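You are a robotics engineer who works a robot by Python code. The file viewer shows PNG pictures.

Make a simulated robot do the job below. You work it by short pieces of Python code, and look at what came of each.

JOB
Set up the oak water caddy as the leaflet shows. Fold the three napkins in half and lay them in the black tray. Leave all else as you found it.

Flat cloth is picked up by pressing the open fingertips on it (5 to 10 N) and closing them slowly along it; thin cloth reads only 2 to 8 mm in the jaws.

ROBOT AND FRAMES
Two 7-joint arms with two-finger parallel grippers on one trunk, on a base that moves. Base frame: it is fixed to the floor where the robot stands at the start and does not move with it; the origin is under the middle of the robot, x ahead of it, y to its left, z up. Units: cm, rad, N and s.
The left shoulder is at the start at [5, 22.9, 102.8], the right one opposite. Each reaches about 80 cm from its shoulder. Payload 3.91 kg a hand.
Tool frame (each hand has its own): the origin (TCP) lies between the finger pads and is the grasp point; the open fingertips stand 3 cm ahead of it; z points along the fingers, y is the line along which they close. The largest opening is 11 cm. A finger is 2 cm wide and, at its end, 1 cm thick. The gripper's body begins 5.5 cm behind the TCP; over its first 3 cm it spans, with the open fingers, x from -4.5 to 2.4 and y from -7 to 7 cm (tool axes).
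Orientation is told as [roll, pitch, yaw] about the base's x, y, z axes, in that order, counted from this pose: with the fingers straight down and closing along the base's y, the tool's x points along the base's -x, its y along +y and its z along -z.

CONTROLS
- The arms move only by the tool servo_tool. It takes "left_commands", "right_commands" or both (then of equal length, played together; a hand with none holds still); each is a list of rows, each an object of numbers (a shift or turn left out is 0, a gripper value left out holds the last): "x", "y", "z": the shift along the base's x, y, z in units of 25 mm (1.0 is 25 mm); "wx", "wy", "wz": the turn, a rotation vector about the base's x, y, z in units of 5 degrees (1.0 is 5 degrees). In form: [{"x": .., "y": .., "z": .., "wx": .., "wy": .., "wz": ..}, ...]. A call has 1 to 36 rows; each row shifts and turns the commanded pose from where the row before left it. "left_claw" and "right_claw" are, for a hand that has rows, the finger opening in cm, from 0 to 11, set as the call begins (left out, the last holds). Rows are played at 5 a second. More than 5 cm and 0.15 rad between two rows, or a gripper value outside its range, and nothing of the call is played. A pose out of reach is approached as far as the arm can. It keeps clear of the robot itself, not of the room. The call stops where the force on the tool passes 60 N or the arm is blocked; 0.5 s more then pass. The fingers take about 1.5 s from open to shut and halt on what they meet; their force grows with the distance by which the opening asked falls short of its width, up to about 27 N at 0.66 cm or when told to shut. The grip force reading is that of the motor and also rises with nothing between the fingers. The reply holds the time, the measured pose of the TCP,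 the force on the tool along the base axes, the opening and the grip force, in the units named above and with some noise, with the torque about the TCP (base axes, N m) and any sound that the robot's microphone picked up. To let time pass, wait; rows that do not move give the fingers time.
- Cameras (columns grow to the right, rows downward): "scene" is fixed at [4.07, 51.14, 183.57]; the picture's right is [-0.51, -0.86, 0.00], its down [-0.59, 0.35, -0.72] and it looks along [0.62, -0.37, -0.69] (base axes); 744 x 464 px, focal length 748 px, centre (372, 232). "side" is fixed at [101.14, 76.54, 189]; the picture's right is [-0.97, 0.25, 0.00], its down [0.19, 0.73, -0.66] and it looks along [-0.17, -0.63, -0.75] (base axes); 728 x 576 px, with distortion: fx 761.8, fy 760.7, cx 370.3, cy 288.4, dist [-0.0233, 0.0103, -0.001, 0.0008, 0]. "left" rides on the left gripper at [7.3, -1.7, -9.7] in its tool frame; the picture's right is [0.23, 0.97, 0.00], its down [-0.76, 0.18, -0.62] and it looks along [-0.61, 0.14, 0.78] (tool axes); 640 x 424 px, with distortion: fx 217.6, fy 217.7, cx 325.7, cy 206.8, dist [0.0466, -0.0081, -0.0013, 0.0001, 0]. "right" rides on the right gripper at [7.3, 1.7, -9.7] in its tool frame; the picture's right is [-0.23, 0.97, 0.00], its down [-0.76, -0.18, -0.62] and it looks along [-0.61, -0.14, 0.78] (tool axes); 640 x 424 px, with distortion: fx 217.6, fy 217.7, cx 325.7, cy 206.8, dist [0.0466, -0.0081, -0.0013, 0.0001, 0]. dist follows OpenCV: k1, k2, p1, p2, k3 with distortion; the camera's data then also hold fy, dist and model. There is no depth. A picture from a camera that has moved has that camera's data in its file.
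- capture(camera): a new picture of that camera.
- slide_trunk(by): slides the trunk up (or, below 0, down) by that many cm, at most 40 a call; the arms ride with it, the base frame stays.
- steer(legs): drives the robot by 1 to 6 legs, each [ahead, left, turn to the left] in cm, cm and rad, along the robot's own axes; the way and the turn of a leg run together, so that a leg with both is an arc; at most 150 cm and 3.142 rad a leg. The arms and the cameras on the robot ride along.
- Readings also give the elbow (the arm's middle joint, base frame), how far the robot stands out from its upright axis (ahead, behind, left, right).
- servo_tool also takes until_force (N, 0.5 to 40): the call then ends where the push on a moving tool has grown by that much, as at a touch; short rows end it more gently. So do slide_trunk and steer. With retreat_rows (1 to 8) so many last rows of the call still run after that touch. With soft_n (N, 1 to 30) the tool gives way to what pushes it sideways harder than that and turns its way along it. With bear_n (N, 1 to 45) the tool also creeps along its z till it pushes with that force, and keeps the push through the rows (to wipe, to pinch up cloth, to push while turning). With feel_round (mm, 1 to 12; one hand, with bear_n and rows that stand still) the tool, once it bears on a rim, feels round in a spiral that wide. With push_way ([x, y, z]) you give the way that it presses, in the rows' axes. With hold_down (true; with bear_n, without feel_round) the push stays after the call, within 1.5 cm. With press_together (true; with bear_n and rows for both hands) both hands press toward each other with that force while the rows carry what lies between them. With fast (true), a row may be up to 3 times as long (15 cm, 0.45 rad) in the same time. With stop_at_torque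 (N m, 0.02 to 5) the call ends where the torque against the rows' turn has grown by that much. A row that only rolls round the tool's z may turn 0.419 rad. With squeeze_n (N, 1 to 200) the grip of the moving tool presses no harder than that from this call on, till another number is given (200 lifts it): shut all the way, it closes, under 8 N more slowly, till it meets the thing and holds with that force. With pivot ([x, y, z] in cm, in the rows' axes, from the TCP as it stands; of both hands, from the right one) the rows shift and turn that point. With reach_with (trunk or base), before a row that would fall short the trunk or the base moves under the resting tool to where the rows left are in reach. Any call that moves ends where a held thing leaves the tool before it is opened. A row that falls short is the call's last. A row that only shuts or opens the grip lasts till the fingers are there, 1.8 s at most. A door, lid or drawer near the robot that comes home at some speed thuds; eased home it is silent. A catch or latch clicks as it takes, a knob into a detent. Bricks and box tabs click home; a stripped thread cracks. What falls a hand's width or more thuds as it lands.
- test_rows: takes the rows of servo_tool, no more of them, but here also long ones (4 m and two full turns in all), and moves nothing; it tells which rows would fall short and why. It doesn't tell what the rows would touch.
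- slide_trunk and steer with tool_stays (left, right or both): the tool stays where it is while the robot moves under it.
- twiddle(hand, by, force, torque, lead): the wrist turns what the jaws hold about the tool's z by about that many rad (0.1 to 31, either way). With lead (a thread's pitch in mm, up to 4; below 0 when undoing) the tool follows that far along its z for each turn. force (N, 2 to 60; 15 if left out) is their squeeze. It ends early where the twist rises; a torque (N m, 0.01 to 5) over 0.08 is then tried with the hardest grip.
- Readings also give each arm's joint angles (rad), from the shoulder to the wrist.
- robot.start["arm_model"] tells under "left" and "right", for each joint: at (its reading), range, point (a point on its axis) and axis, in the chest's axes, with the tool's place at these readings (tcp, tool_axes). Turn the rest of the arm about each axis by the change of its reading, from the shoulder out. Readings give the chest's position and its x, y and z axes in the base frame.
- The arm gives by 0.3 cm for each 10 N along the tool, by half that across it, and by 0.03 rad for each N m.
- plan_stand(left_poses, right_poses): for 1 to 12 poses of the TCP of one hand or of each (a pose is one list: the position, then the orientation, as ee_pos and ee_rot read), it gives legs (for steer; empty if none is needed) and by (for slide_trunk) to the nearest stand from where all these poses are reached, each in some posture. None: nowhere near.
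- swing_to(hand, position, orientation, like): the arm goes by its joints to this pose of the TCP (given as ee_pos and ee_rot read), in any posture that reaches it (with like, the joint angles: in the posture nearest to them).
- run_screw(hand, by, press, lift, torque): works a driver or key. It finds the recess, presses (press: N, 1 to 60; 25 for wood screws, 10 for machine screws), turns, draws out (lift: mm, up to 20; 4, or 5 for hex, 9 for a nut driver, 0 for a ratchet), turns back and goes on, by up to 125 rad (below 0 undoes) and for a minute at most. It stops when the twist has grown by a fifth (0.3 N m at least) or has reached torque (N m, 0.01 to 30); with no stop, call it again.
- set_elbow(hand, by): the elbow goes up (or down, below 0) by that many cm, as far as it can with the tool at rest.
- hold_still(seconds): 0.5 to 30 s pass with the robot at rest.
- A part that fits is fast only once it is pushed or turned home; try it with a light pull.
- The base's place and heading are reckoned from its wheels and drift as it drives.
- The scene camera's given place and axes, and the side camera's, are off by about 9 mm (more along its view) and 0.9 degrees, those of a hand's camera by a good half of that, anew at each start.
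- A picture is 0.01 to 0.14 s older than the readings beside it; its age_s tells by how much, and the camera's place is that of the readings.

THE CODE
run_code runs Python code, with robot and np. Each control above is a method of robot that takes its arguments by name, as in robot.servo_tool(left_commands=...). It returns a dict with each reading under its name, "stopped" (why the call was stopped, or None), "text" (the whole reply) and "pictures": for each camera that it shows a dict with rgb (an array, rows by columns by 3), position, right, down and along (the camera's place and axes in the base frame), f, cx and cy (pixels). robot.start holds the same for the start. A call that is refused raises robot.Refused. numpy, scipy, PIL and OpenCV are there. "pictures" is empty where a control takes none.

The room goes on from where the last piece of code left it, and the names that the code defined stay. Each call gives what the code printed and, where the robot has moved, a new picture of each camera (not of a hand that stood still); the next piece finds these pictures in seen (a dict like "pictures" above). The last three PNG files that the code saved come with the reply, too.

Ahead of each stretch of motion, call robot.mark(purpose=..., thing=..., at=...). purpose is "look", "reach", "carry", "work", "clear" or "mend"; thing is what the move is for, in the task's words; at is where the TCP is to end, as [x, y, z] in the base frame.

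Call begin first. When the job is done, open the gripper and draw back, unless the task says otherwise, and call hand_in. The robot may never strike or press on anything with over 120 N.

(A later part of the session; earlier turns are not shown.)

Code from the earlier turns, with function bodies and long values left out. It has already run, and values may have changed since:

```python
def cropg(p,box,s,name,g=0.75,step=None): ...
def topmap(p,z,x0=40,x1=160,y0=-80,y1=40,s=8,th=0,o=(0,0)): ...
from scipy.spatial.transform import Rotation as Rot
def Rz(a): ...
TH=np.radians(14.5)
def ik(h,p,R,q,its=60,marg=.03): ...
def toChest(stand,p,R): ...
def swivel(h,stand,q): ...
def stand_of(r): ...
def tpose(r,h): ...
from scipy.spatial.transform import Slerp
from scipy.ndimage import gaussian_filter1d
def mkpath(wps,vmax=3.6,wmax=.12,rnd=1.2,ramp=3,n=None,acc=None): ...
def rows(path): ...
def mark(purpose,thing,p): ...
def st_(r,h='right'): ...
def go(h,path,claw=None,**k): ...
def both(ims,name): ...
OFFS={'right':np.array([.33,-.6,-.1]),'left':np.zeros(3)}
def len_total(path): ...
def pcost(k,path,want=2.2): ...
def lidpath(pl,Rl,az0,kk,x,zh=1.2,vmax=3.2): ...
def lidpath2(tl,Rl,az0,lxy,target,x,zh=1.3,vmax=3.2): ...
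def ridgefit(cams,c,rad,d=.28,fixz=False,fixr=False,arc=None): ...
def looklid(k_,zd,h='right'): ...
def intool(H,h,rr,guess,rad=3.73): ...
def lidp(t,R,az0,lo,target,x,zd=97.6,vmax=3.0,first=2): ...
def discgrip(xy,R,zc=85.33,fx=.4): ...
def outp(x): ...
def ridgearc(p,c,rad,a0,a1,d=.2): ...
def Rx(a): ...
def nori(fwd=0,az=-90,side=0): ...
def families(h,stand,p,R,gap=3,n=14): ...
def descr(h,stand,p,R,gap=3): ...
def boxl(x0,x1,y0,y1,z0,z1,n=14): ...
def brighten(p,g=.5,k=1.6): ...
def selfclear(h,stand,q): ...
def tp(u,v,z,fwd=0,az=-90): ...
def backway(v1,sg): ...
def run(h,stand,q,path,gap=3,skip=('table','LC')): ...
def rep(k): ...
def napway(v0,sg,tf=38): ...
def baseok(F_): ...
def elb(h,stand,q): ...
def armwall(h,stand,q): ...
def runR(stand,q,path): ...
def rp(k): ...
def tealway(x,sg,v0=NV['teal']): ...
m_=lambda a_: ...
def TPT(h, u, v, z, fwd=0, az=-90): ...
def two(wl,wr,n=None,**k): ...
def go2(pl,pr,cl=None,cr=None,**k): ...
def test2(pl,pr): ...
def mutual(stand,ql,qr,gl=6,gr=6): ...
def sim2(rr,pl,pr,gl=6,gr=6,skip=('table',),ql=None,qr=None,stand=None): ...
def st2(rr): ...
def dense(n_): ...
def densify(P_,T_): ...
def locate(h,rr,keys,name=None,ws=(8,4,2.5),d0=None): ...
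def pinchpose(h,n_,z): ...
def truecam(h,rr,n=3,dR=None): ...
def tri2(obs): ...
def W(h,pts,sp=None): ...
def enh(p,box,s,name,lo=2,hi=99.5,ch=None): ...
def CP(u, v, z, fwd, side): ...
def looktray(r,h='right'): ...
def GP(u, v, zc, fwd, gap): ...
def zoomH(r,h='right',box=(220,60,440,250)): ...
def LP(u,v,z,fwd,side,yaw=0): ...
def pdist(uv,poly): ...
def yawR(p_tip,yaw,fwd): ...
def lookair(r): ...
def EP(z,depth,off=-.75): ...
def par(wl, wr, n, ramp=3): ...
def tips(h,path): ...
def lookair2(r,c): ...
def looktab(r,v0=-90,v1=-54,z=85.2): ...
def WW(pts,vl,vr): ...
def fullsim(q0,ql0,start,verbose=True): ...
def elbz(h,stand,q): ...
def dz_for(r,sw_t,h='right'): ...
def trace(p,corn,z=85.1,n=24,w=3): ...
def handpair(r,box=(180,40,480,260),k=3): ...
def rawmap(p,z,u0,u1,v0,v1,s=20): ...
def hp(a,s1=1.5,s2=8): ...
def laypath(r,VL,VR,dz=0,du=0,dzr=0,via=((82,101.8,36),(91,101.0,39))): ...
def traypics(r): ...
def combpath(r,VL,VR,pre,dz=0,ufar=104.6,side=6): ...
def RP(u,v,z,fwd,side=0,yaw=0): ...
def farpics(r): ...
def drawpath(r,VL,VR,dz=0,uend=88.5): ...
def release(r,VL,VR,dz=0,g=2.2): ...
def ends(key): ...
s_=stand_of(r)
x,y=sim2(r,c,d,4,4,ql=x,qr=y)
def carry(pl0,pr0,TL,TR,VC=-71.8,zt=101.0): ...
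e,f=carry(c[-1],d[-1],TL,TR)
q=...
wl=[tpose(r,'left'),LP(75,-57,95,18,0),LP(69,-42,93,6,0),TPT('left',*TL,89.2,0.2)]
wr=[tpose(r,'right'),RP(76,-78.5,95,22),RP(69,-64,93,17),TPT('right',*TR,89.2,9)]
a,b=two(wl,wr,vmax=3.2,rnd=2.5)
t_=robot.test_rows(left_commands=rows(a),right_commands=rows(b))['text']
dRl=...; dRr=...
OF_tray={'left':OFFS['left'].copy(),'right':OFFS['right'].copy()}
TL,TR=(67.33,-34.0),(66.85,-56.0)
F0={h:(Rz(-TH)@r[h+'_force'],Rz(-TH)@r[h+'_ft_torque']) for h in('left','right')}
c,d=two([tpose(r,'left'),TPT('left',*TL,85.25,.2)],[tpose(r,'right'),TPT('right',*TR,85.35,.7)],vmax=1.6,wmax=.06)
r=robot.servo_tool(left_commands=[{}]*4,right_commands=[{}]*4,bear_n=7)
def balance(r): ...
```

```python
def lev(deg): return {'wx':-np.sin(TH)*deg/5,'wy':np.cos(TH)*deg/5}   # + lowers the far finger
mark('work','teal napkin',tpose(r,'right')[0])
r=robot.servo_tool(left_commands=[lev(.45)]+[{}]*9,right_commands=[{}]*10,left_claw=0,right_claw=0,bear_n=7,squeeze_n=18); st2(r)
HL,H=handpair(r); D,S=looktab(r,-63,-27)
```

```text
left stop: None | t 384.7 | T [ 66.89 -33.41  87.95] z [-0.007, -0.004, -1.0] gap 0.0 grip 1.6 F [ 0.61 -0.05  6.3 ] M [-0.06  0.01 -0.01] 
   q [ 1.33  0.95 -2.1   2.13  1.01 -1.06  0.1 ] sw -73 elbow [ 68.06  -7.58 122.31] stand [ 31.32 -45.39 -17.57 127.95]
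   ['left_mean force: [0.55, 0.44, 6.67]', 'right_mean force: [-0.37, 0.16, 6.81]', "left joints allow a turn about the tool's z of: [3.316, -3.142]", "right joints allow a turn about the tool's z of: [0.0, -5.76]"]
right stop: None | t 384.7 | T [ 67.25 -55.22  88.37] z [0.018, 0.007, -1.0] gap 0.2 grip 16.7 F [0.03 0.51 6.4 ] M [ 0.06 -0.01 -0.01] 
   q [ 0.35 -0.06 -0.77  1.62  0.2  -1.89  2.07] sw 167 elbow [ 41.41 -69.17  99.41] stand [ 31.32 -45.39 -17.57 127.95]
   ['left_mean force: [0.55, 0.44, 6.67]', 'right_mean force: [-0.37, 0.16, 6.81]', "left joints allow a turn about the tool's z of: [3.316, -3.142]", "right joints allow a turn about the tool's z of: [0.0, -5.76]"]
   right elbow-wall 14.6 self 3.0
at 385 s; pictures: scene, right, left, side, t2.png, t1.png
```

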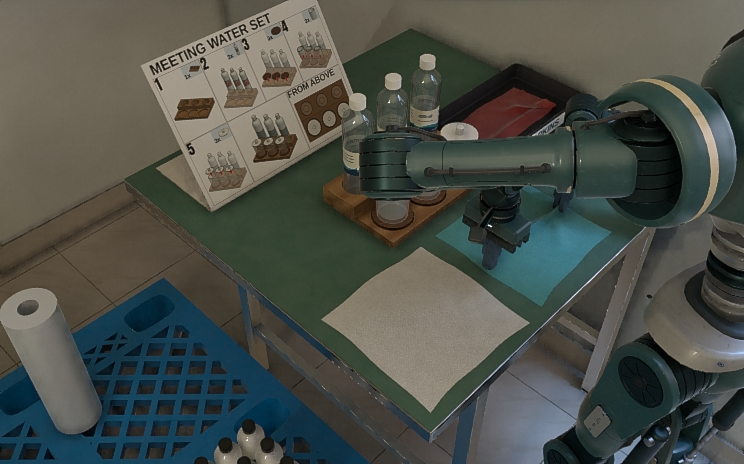

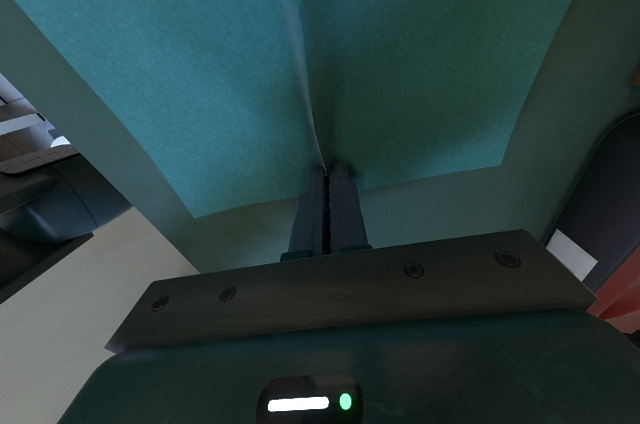

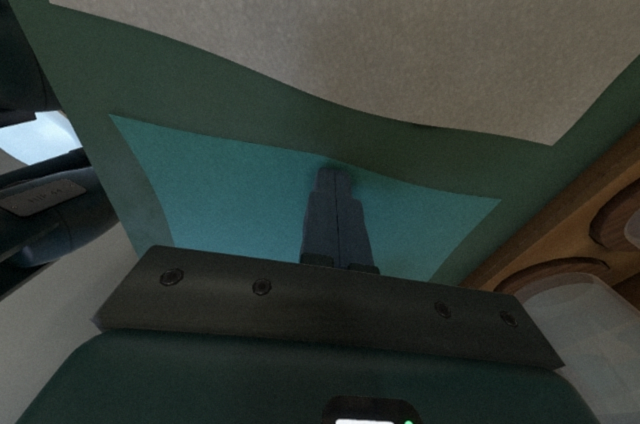

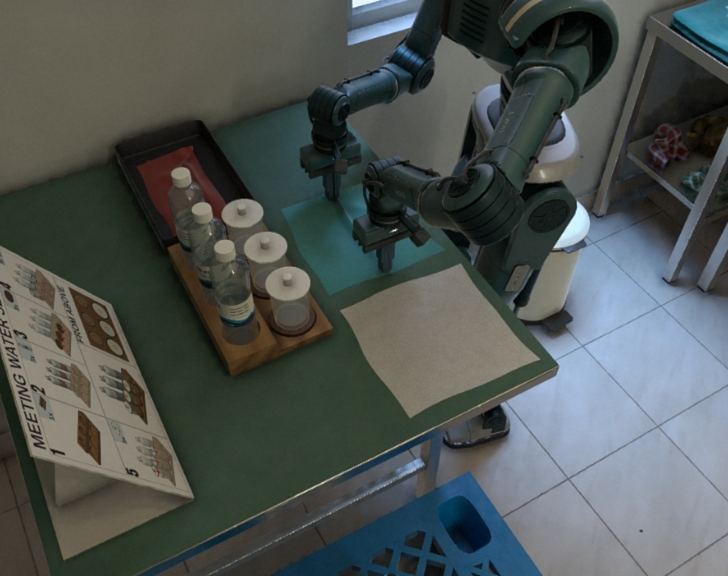

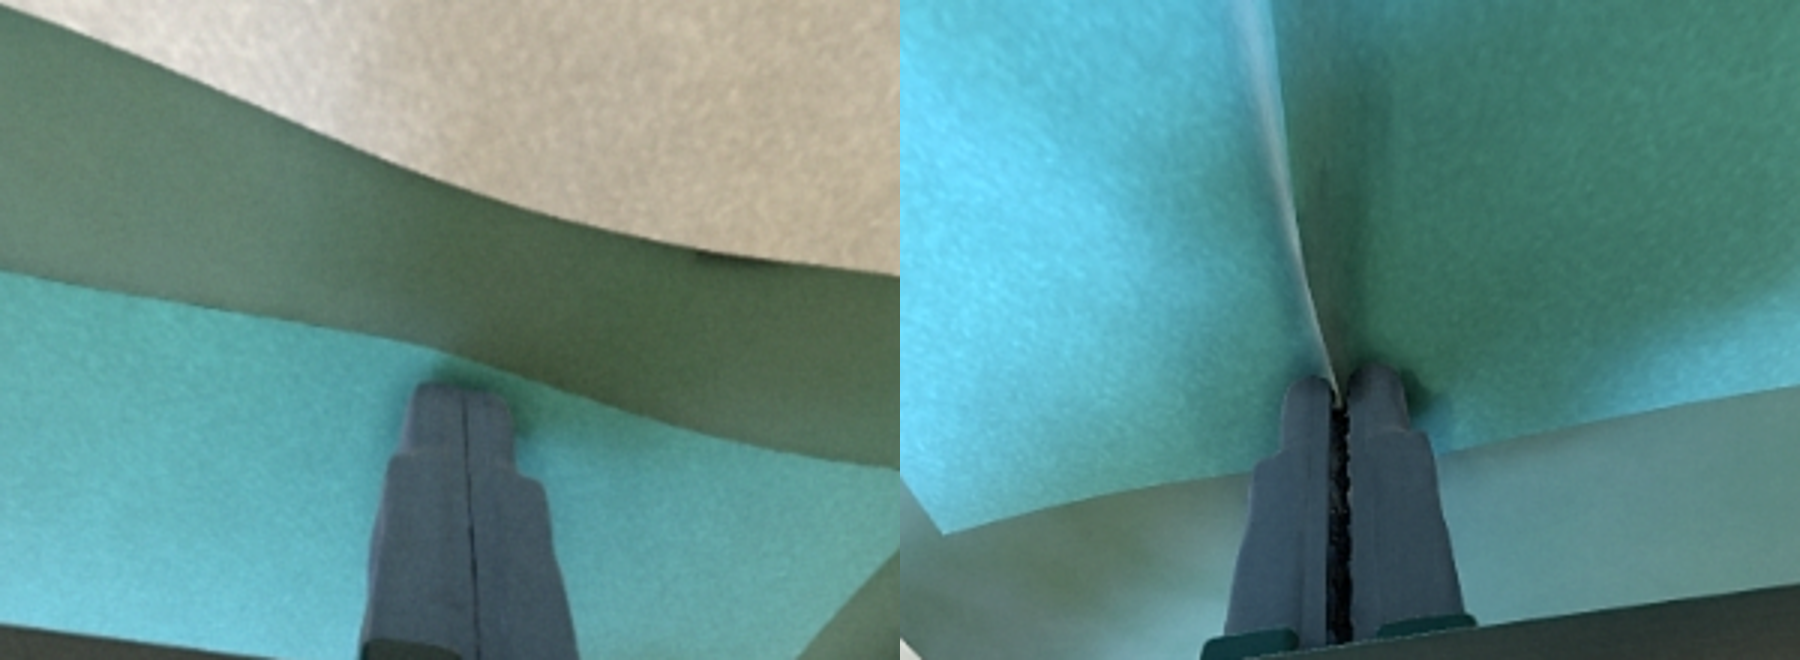

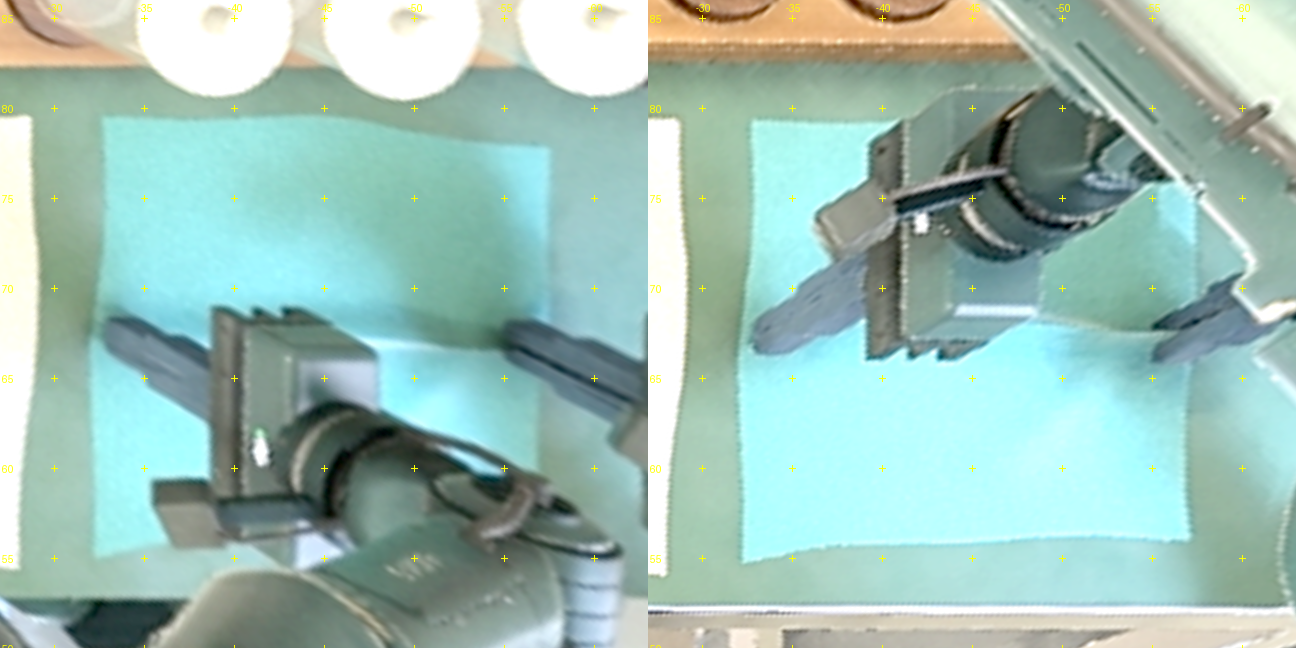

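```python
p0=tpose(r,'left'); up_=TPT('left',67.3,-33.9,86.2,0)
mark('mend','teal napkin',up_[0]); r=go('left',mkpath([p0,up_],n=2,ramp=1))
pA=mkpath([tpose(r,'left'),TPT('left',67.3,-33.85,86.25,0)],n=2,ramp=1)+mkpath([TPT('left',67.3,-33.85,86.25,0),TPT('left',67.3,-33.85,85.15,0)],n=3,ramp=1)[1:]
r=go('left',pA,4.6,squeeze_n=200); r=robot.servo_tool(left_commands=[{}]*4,bear_n=8); st_(r,'left'); balance(r)
HL=truecam('left',r,6,dRl); both([cropg(brighten(HL,.9,1.2),(180,60,480,280),3,'t2.png',1.0),topmap(brighten(HL,.9,1.2),85.05,52,83,-44,-28,22)],'t2.png')
```

```text
left stop: None | t 387.9 | T [ 66.82 -33.41  87.95] z [-0.003, 0.003, -1.0] gap 4.56 grip 0.0 F [0.81 1.55 9.  ] M [ 0.04  0.15 -0.03] 
   q [ 1.32  0.95 -2.09  2.13  1.01 -1.08  0.11] sw -74 elbow [ 68.07  -7.58 122.2 ] stand [ 31.31 -45.37 -17.57 127.97]
   ['left_mean force: [0.13, 0.62, 4.75]', 'right_mean force: [-0.16, 0.6, 6.41]', "left joints allow a turn about the tool's z of: [3.316, -3.142]"]
left [ 67.32 -33.98  84.93] F [0.7 1.7 7.8] load centre u -2.1 v -0.2 cm
right [ 66.85 -55.95  85.  ] F [0.1 0.8 7. ] load centre u 0.2 v -0.7 cm
at 388 s; pictures: scene, left, side, t2.png
```

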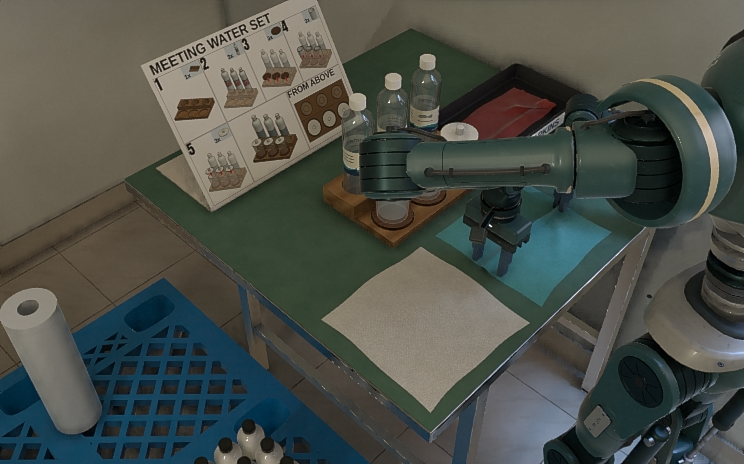

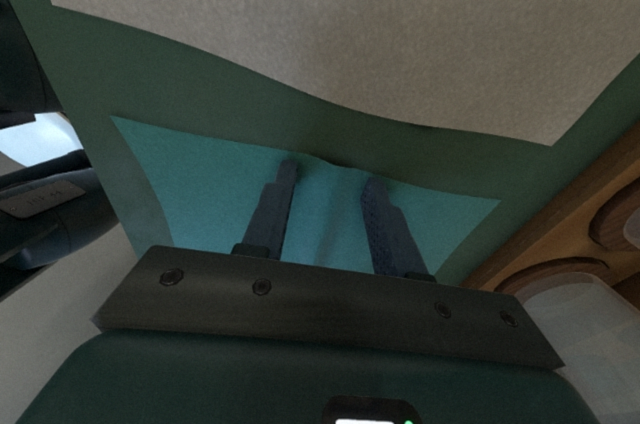

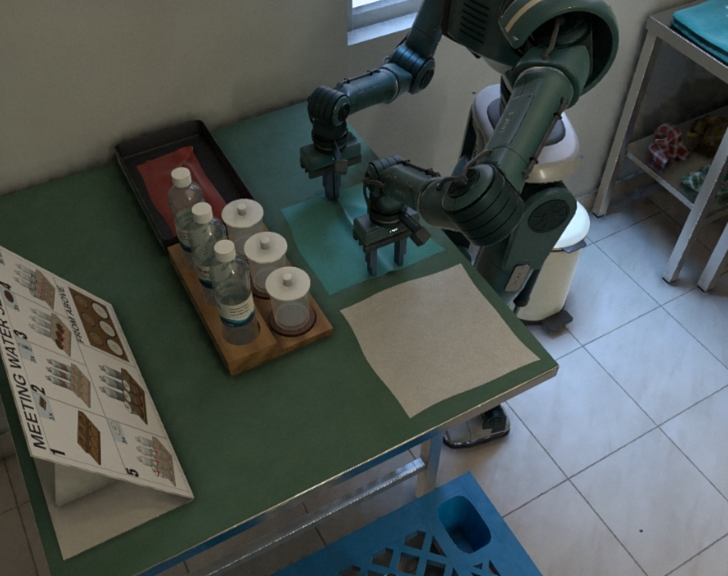

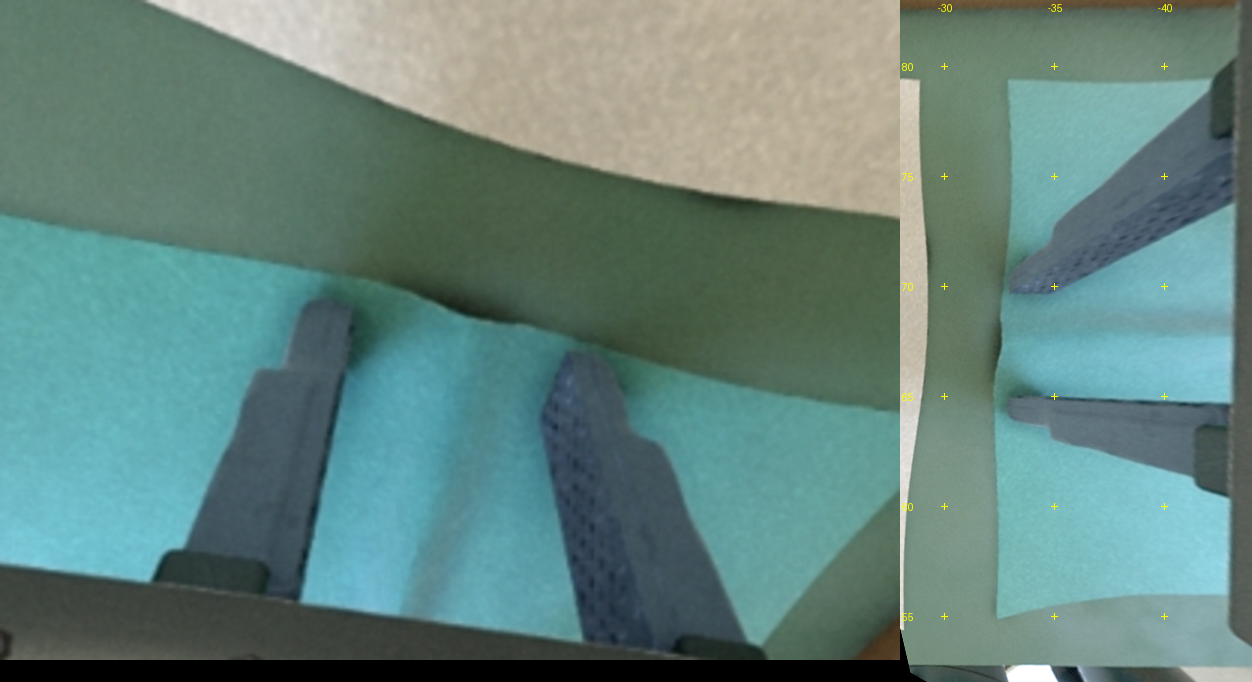

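```python
mark('work','teal napkin',tpose(r,'left')[0])
r=robot.servo_tool(left_commands=[{}]*10,left_claw=0,bear_n=8,squeeze_n=18); st2(r)
HL=truecam('left',r,6,dRl); both([cropg(brighten(HL,.9,1.2),(180,60,480,280),3,'t2.png',1.0),topmap(brighten(HL,.9,1.2),85.05,52,83,-44,-28,22)],'t2.png'); D,S=looktab(r,-63,-27)
```

```text
left stop: None | t 391.9 | T [ 66.78 -33.43  87.94] z [0.0, -0.002, -1.0] gap 0.2 grip 16.6 F [-0.95 -0.07  8.5 ] M [0.01 0.05 0.01] 
   q [ 1.32  0.95 -2.09  2.14  1.   -1.07  0.11] sw -74 elbow [ 67.99  -7.45 122.1 ] stand [ 31.29 -45.39 -17.57 127.96]
   ['left_mean force: [-0.84, -0.34, 8.09]', 'right_mean force: [0.18, 1.0, 6.22]', "left joints allow a turn about the tool's z of: [3.316, -3.142]"]
right stop: None | t 391.9 | T [ 67.25 -55.22  88.37] z [0.018, 0.007, -1.0] gap 0.2 grip 16.8 F [0.47 1.01 6.  ] M [ 0.   -0.02 -0.02] 
   q [ 0.35 -0.06 -0.77  1.62  0.2  -1.89  2.07] sw 167 elbow [ 41.41 -69.17  99.41] stand [ 31.29 -45.39 -17.57 127.96]
   ['left_mean force: [-0.84, -0.34, 8.09]', 'right_mean force: [0.18, 1.0, 6.22]', "left joints allow a turn about the tool's z of: [3.316, -3.142]"]
   right elbow-wall 14.6 self 3.0
at 392 s; pictures: scene, left, side, t2.png, t1.png
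```

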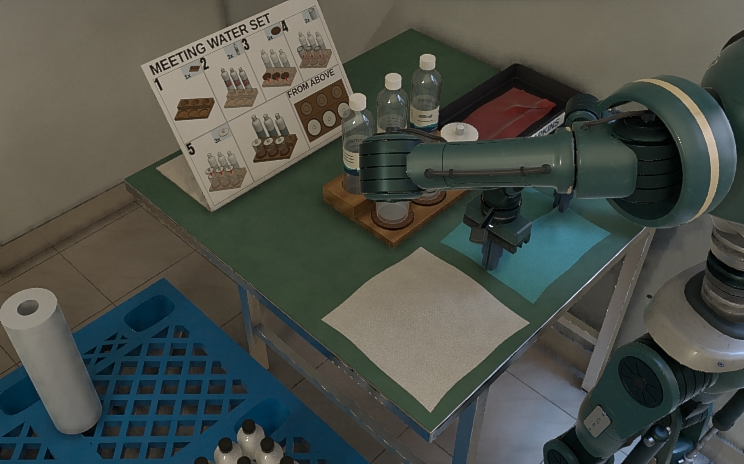

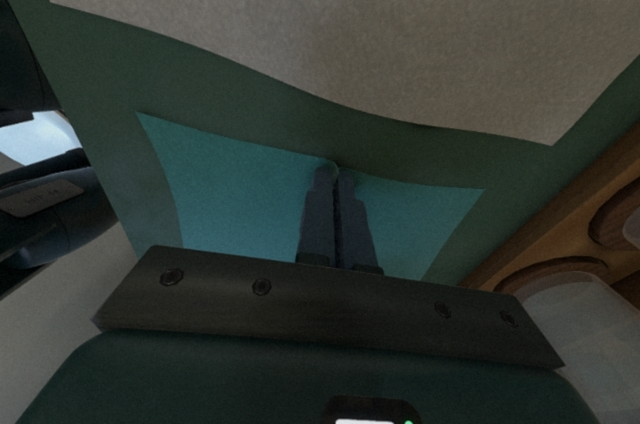

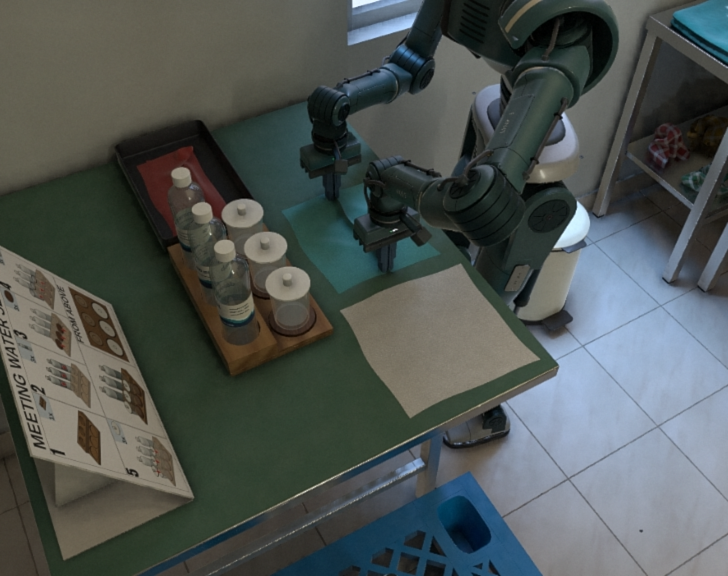

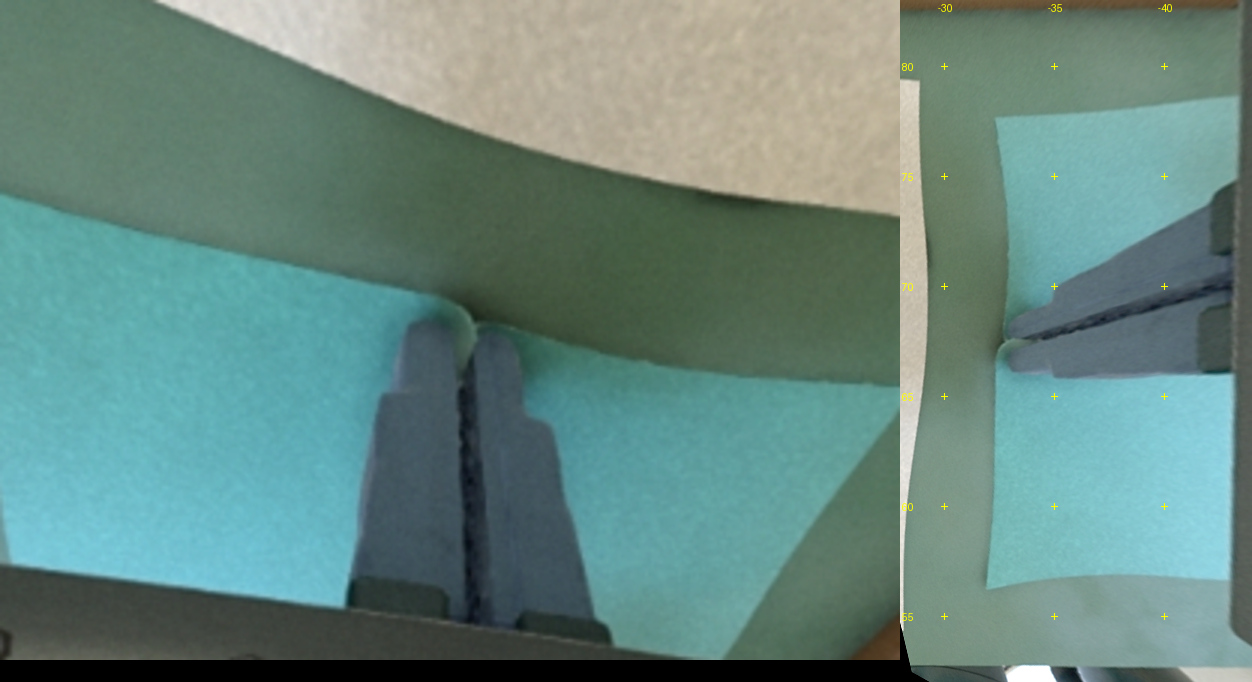

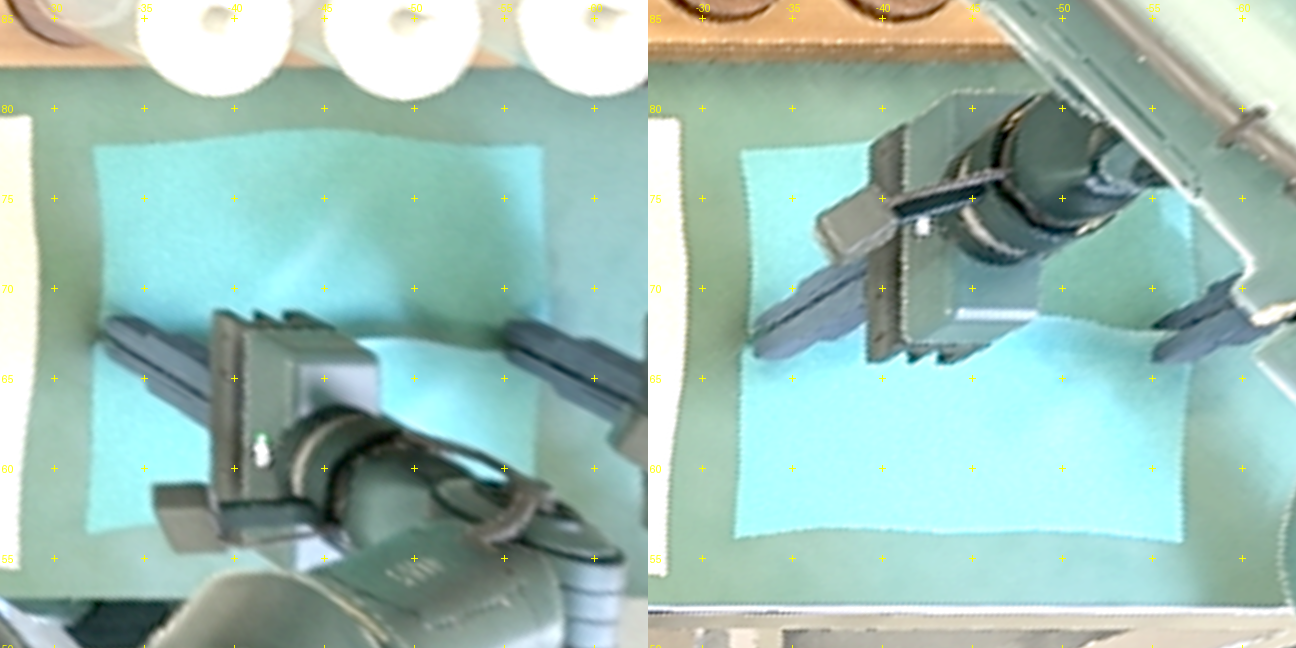

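```python
OF_teal={h:OFFS[h].copy() for h in OFFS}
for h in OF_tray: OFFS[h]=OF_tray[h].copy()
def carry(r,VR=-82.6,zt=101.2,via=None):
    tl=tips('left',[tpose(r,'left')])[0]; tr=tips('right',[tpose(r,'right')])[0]; sp=tl[1]-tr[1]-.3; v0=(tl[1]+tr[1])/2; VC=VR+sp/2; u0=(tl[0]+tr[0])/2
    P=[(u0+.5,v0,88.5,5,10),(69.8,v0-.5,94.5,13,22),(73.5,v0-5,98.7,23,29),(78.5,VC+7,zt,33,35),(85,VC+1,zt,41,41),(97,VC,zt,54,54),(103.7,VC,zt-.1,63,63),(103.7,VC,98.6,63,63)]
    wl=[tpose(r,'left')]+[LP(u+.3*(u>102),v+sp/2,z,f,7*np.clip((u-90)/10,0,1)) for u,v,z,f,_ in P]; wr=[tpose(r,'right')]+[RP(u,v-sp/2,z,f,-4*np.clip((u-97)/6,0,1)) for u,v,z,_,f in P]
    return two(wl,wr,vmax=2.8,wmax=.08,rnd=1.3),VC+sp/2,VC-sp/2
(e,f),VL,VR=carry(r); print(VL,VR); x,y=sim2(r,e,f,0,0); k=runR(stand_of(r),np.array(r['right_joint angles']),f); print(rp(k)); print([round(armwall('right',stand_of(r),q),1) for q in k['Q']])
print(np.linalg.norm(tips('left',e)-tips('right',f),axis=1).round(2))
a,b=drawpath({**r},VL,VR) if False else (None,None)
```

```text
-60.865557147693174 -82.6
27 rows
 L mg 0.13 sp 0.13 cl (2.2, 'B2', 'cam', 27) self 4.9 wall 23.1 tab 19.1 sw [-74, -76, -80, -81, -81, -80, -77, -73, -68, -68] 
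 R mg 0.12 sp 0.19 cl (1.7, 'wall', 'elbow', 17) self 2.9 wall 1.7 tab 12.0 sw [167, 166, 164, 160, 157, 154, 154, 157, 159, 159]
 elbow-wall 1.7 mutual (4.7, 'body', 'cam') 
 ql [ 1.38 -0.08 -2.06  0.74  0.53 -1.04  0.14] qr [ 1.03  0.01 -0.39  0.48  0.57 -0.39  1.23]
mg 0.12 sp 0.19 self 2.9 wall 1.7 sw [167, 167, 166, 164, 161, 159, 157, 155, 154, 154, 156, 158, 159, 159]
[14.6, 14.6, 14.4, 14.1, 13.8, 13.4, 13.0, 12.2, 11.2, 10.0, 8.6, 7.2, 5.9, 4.7, 3.5, 2.6, 2.1, 1.7, 1.7, 2.1, 2.7, 3.3, 4.1, 4.7, 5.4, 5.9, 6.2, 6.2]
[22.04 22.01 21.92 21.78 21.68 21.46 20.81 20.35 20.14 19.87 19.83 19.93 20.02 20.14 20.35 20.64 20.79 21.   21.44 21.66 21.68 21.69 21.72 21.74 21.74 21.74
 21.74 21.74]
at 392 s; pictures: none, as the robot has not moved
```

```python
def two2(wl,wr,vmax=2.8,wmax=.08,rnd=1.3,ramp=3,n=None):
    Ps=[np.array([w[0] for w in ws],float) for ws in(wl,wr)]; Rs=[Rot.from_matrix([w[1] for w in ws]) for ws in(wl,wr)]
    d=np.max([np.maximum(np.linalg.norm(np.diff(P,axis=0),axis=1)/vmax,(R[1:]*R[:-1].inv()).magnitude()/wmax) for P,R in zip(Ps,Rs)],axis=0)+1e-6; s=np.r_[0,np.cumsum(d)]
    M=800; ss=np.linspace(0,s[-1],M); n=n or int(np.ceil(s[-1]+ramp)); rp_=min(ramp,n/2)
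    tt=np.linspace(0,n,n*20+1); v=np.minimum(1,np.minimum(tt,n-tt)/rp_); c_=np.r_[0,np.cumsum((v[1:]+v[:-1])/2)]; fr=c_[::20]/c_[-1]*(M-1); out=[]
    for P,R in zip(Ps,Rs):
        T_=P+3*R.as_matrix()[:,:,2]; PP=np.c_[tuple(np.interp(ss,s,T_[:,i]) for i in range(3))]; Q=Slerp(s,R)(ss).as_quat()
        for i in range(1,M):
            if Q[i]@Q[i-1]<0: Q[i]*=-1
        X=np.c_[PP,Q]; sg=min(rnd*M/s[-1]*.5,M/5); X=gaussian_filter1d(np.r_[2*X[0]-X[:0:-1],X,2*X[-1]-X[-2::-1]],sg,axis=0)[M-1:2*M-1]
        Y=np.c_[tuple(np.interp(fr,np.arange(M),X[:,i]) for i in range(7))]; Rr=Rot.from_quat(Y[:,3:]).as_matrix(); out.append([(y[:3]-3*R_[:,2],R_) for y,R_ in zip(Y,Rr)])
    return out
def carry(r,VR=-82.6,zt=101.2,off=3.2):
    tl=tips('left',[tpose(r,'left')])[0]; tr=tips('right',[tpose(r,'right')])[0]; sp=tl[1]-tr[1]-.3; v0=(tl[1]+tr[1])/2; VC=VR+sp/2; u0=(tl[0]+tr[0])/2
    P=[(u0+.5,v0,88.5,5,10,0,0),(69.8,v0-.5,94.5,13,22,0,-1),(73.5,v0-5,98.7,23,29,0,-3),(78.5,VC+8,zt,33,35,2,-5),(85,VC+off,zt,41,41,5,-6),(92,VC+off*.8,zt,48,48,7,-6),(98,VC+.3,zt,55,55,8,-5),(103.7,VC,zt-.1,63,63,8,-4),(103.7,VC,98.6,63,63,8,-4)]
    wl=[tpose(r,'left')]+[LP(u+.3*(u>102),v+sp/2,z,f,a) for u,v,z,f,_,a,b in P]; wr=[tpose(r,'right')]+[RP(u,v-sp/2,z,f,b) for u,v,z,_,f,a,b in P]
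    return two2(wl,wr),VC+sp/2,VC-sp/2
(e,f),VL,VR=carry(r); x,y=sim2(r,e,f,0,0); k=runR(stand_of(r),np.array(r['right_joint angles']),f); print(rp(k)); print([round(armwall('right',stand_of(r),q),1) for q in k['Q']])
print(np.linalg.norm(tips('left',e)-tips('right',f),axis=1).round(2))
def drawpath(pl0,pr0,VL,VR,dz=0,uend=88.5):
    P=[(103.1,96.2,62),(100.3,93.6,54),(95,90.8+dz*.6,40),(91.2,88.5+dz,29),(uend,86.7+dz,22)]
    wl=[pl0]+[LP(u,VL,z,f,8*np.clip((u-94)/6,0,1)) for u,z,f in P]; wr=[pr0]+[RP(u,VR,z,f,-4*np.clip((u-97)/6,0,1)) for u,z,f in P]
    return two2(wl,wr,vmax=1.3,wmax=.06,rnd=1.6)
a,b=drawpath(e[-1],f[-1],VL,VR,.5); sim2(r,a,b,0,0,ql=x,qr=y)
print(robot.test_rows(left_commands=rows(e),right_commands=rows(f))['text'])
```

```text
26 rows
 L mg 0.13 sp 0.14 cl (2.3, 'B2', 'cam', 25) self 4.8 wall 22.9 tab 19.1 sw [-74, -76, -79, -81, -80, -79, -75, -71, -67] 
 R mg 0.12 sp 0.20 cl (2.1, 'wall', 'elbow', 16) self 2.9 wall 2.1 tab 12.0 sw [167, 166, 163, 159, 155, 152, 152, 154, 156]
 elbow-wall 2.1 mutual (4.4, 'body', 'cam') 
 ql [ 1.38 -0.08 -2.06  0.73  0.54 -1.05  0.12] qr [ 1.03  0.02 -0.45  0.48  0.6  -0.38  1.26]
mg 0.12 sp 0.20 self 2.9 wall 2.1 sw [167, 167, 166, 163, 160, 157, 155, 153, 152, 152, 154, 155, 156, 156]
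[14.6, 14.6, 14.4, 14.1, 13.8, 13.4, 12.9, 12.1, 11.0, 9.7, 8.3, 6.8, 5.4, 4.1, 3.1, 2.5, 2.1, 2.1, 2.6, 3.1, 3.5, 3.9, 4.6, 5.3, 5.7, 6.0, 6.1]
[22.04 22.02 21.94 21.82 21.75 21.73 21.73 21.73 21.73 21.73 21.73 21.73 21.73 21.73 21.73 21.73 21.73 21.73 21.73 21.73 21.73 21.73 21.73 21.74 21.74 21.74
 21.74]
18 rows
 L mg 0.31 sp 0.05 cl (2.3, 'B2', 'cam', 0) self 4.6 wall 22.6 tab 18.4 sw [-67, -68, -71, -75, -79, -82, -84] 
 R mg 0.42 sp 0.08 cl (2.4, 'trayN', 'finger', 18) self 5.5 wall 2.6 tab 17.2 sw [156, 156, 155, 154, 152, 151, 151]
 elbow-wall 4.1 mutual (4.9, 'body', 'cam') 
 ql [ 1.29  0.07 -1.83  1.03  1.05 -1.13 -0.08] qr [ 0.85  0.16 -0.51  0.86  0.49 -1.22  1.53]
every row is in reach
at 392 s; pictures: scene, side
```

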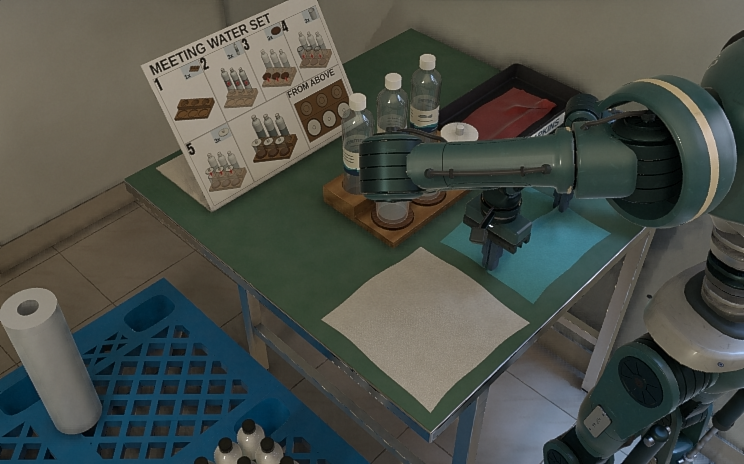

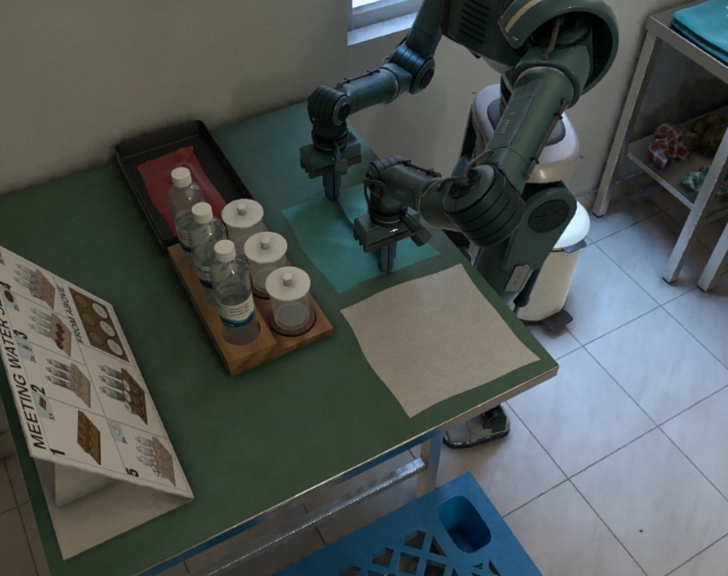

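```python
def carryW(r,VR=-82.6,zt=101.2,off=3.2,sp=None):
    tl=tips('left',[tpose(r,'left')])[0]; tr=tips('right',[tpose(r,'right')])[0]; sp=sp or tl[1]-tr[1]-.3; v0=(tl[1]+tr[1])/2; VC=VR+sp/2; u0=(tl[0]+tr[0])/2
    P=[(u0+.5,v0,88.5,5,10,0,0),(69.8,v0-.5,94.5,13,22,0,-1),(73.5,v0-5,98.7,23,29,0,-2),(78,VC+9,zt,33,35,2,-3),(85,VC+off,zt,41,41,5,-4),(92,VC+off*.8,zt,48,48,7,-4),(98,VC+.3,zt,55,55,8,-4),(103.7,VC,zt-.1,63,63,8,-4),(103.7,VC,98.6,63,63,8,-4)]
    return [LP(u+.3*(u>102),v+sp/2,z,f,a) for u,v,z,f,_,a,b in P],[RP(u,v-sp/2,z,f,b) for u,v,z,_,f,a,b in P],VC+sp/2,VC-sp/2
wl,wr,VL,VR=carryW(r)
e,f=two2([tpose(r,'left')]+wl[:4],[tpose(r,'right')]+wr[:4],vmax=2.6); sim2(r,e,f,0,0)
mark('work','teal napkin',f[-1][0]); r=go2(e,f); st2(r)
D,S=lookair2(r,(78,-63,96)); HL=truecam('left',r,4,dRl); H=truecam('right',r,4,dRr); both([cropg(brighten(HL,.9,1.2),(160,0,460,280),3,'t2.png',1.0,20),cropg(brighten(H,.9,1.2),(120,0,420,280),3,'t2.png',1.0,20)],'t2.png')
e,f=two2([tpose(r,'left')]+wl[4:],[tpose(r,'right')]+wr[4:],vmax=2.6); x,y=sim2(r,e,f,0,0)
```

```text
16 rows
 L mg 0.13 sp 0.09 cl (8.2, 'lidR', 'finger', 15) self 8.9 wall 32.7 tab 19.1 sw [-74, -76, -79, -80, -81, -80] 
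 R mg 0.12 sp 0.07 cl (3.4, 'wall', 'elbow', 16) self 2.9 wall 3.4 tab 12.0 sw [167, 166, 164, 160, 156, 154]
 elbow-wall 3.4 mutual (5.6, 'body', 'cam') 
 ql [ 1.58  0.39 -1.86  2.01  0.93 -1.57  0.42] qr [ 0.52  0.25 -0.48  1.93  0.3  -1.66  1.84]
left stop: None | t 395.6 | T [ 76.07 -51.46 103.51] z [0.541, 0.029, -0.84] gap 0.2 grip 16.4 F [-0.03 -0.1   0.9 ] M [-0.02  0.09  0.  ] 
   q [ 1.57  0.4  -1.85  2.    0.93 -1.57  0.42] sw -80 elbow [ 74.12 -24.22 127.3 ] stand [ 31.35 -45.39 -17.57 127.95]
   ["left joints allow a turn about the tool's z of: [3.665, -3.142]", "right joints allow a turn about the tool's z of: [1.396, -6.109]"]
right stop: None | t 395.6 | T [ 77.14 -72.8  103.71] z [0.564, -0.046, -0.824] gap 0.2 grip 16.6 F [ 0.    0.41 -0.2 ] M [-0.04  0.   -0.04] 
   q [ 0.52  0.25 -0.48  1.92  0.3  -1.67  1.84] sw 154 elbow [ 42.87 -80.29 102.51] stand [ 31.35 -45.39 -17.57 127.95]
   ["left joints allow a turn about the tool's z of: [3.665, -3.142]", "right joints allow a turn about the tool's z of: [1.396, -6.109]"]
   right elbow-wall 3.5 self 6.4
15 rows
 L mg 0.32 sp 0.13 cl (2.3, 'B2', 'cam', 14) self 4.8 wall 22.9 tab 20.3 sw [-80, -79, -76, -72, -68, -68] 
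 R mg 0.34 sp 0.18 cl (2.2, 'wall', 'elbow', 5) self 5.5 wall 2.2 tab 14.2 sw [154, 153, 153, 155, 156, 156]
 elbow-wall 2.2 mutual (4.7, 'body', 'cam') 
 ql [ 1.38 -0.08 -2.06  0.73  0.53 -1.05  0.12] qr [ 1.03  0.02 -0.44  0.49  0.59 -0.39  1.26]
at 396 s; pictures: scene, right, left, side, t1.png, t2.png
```

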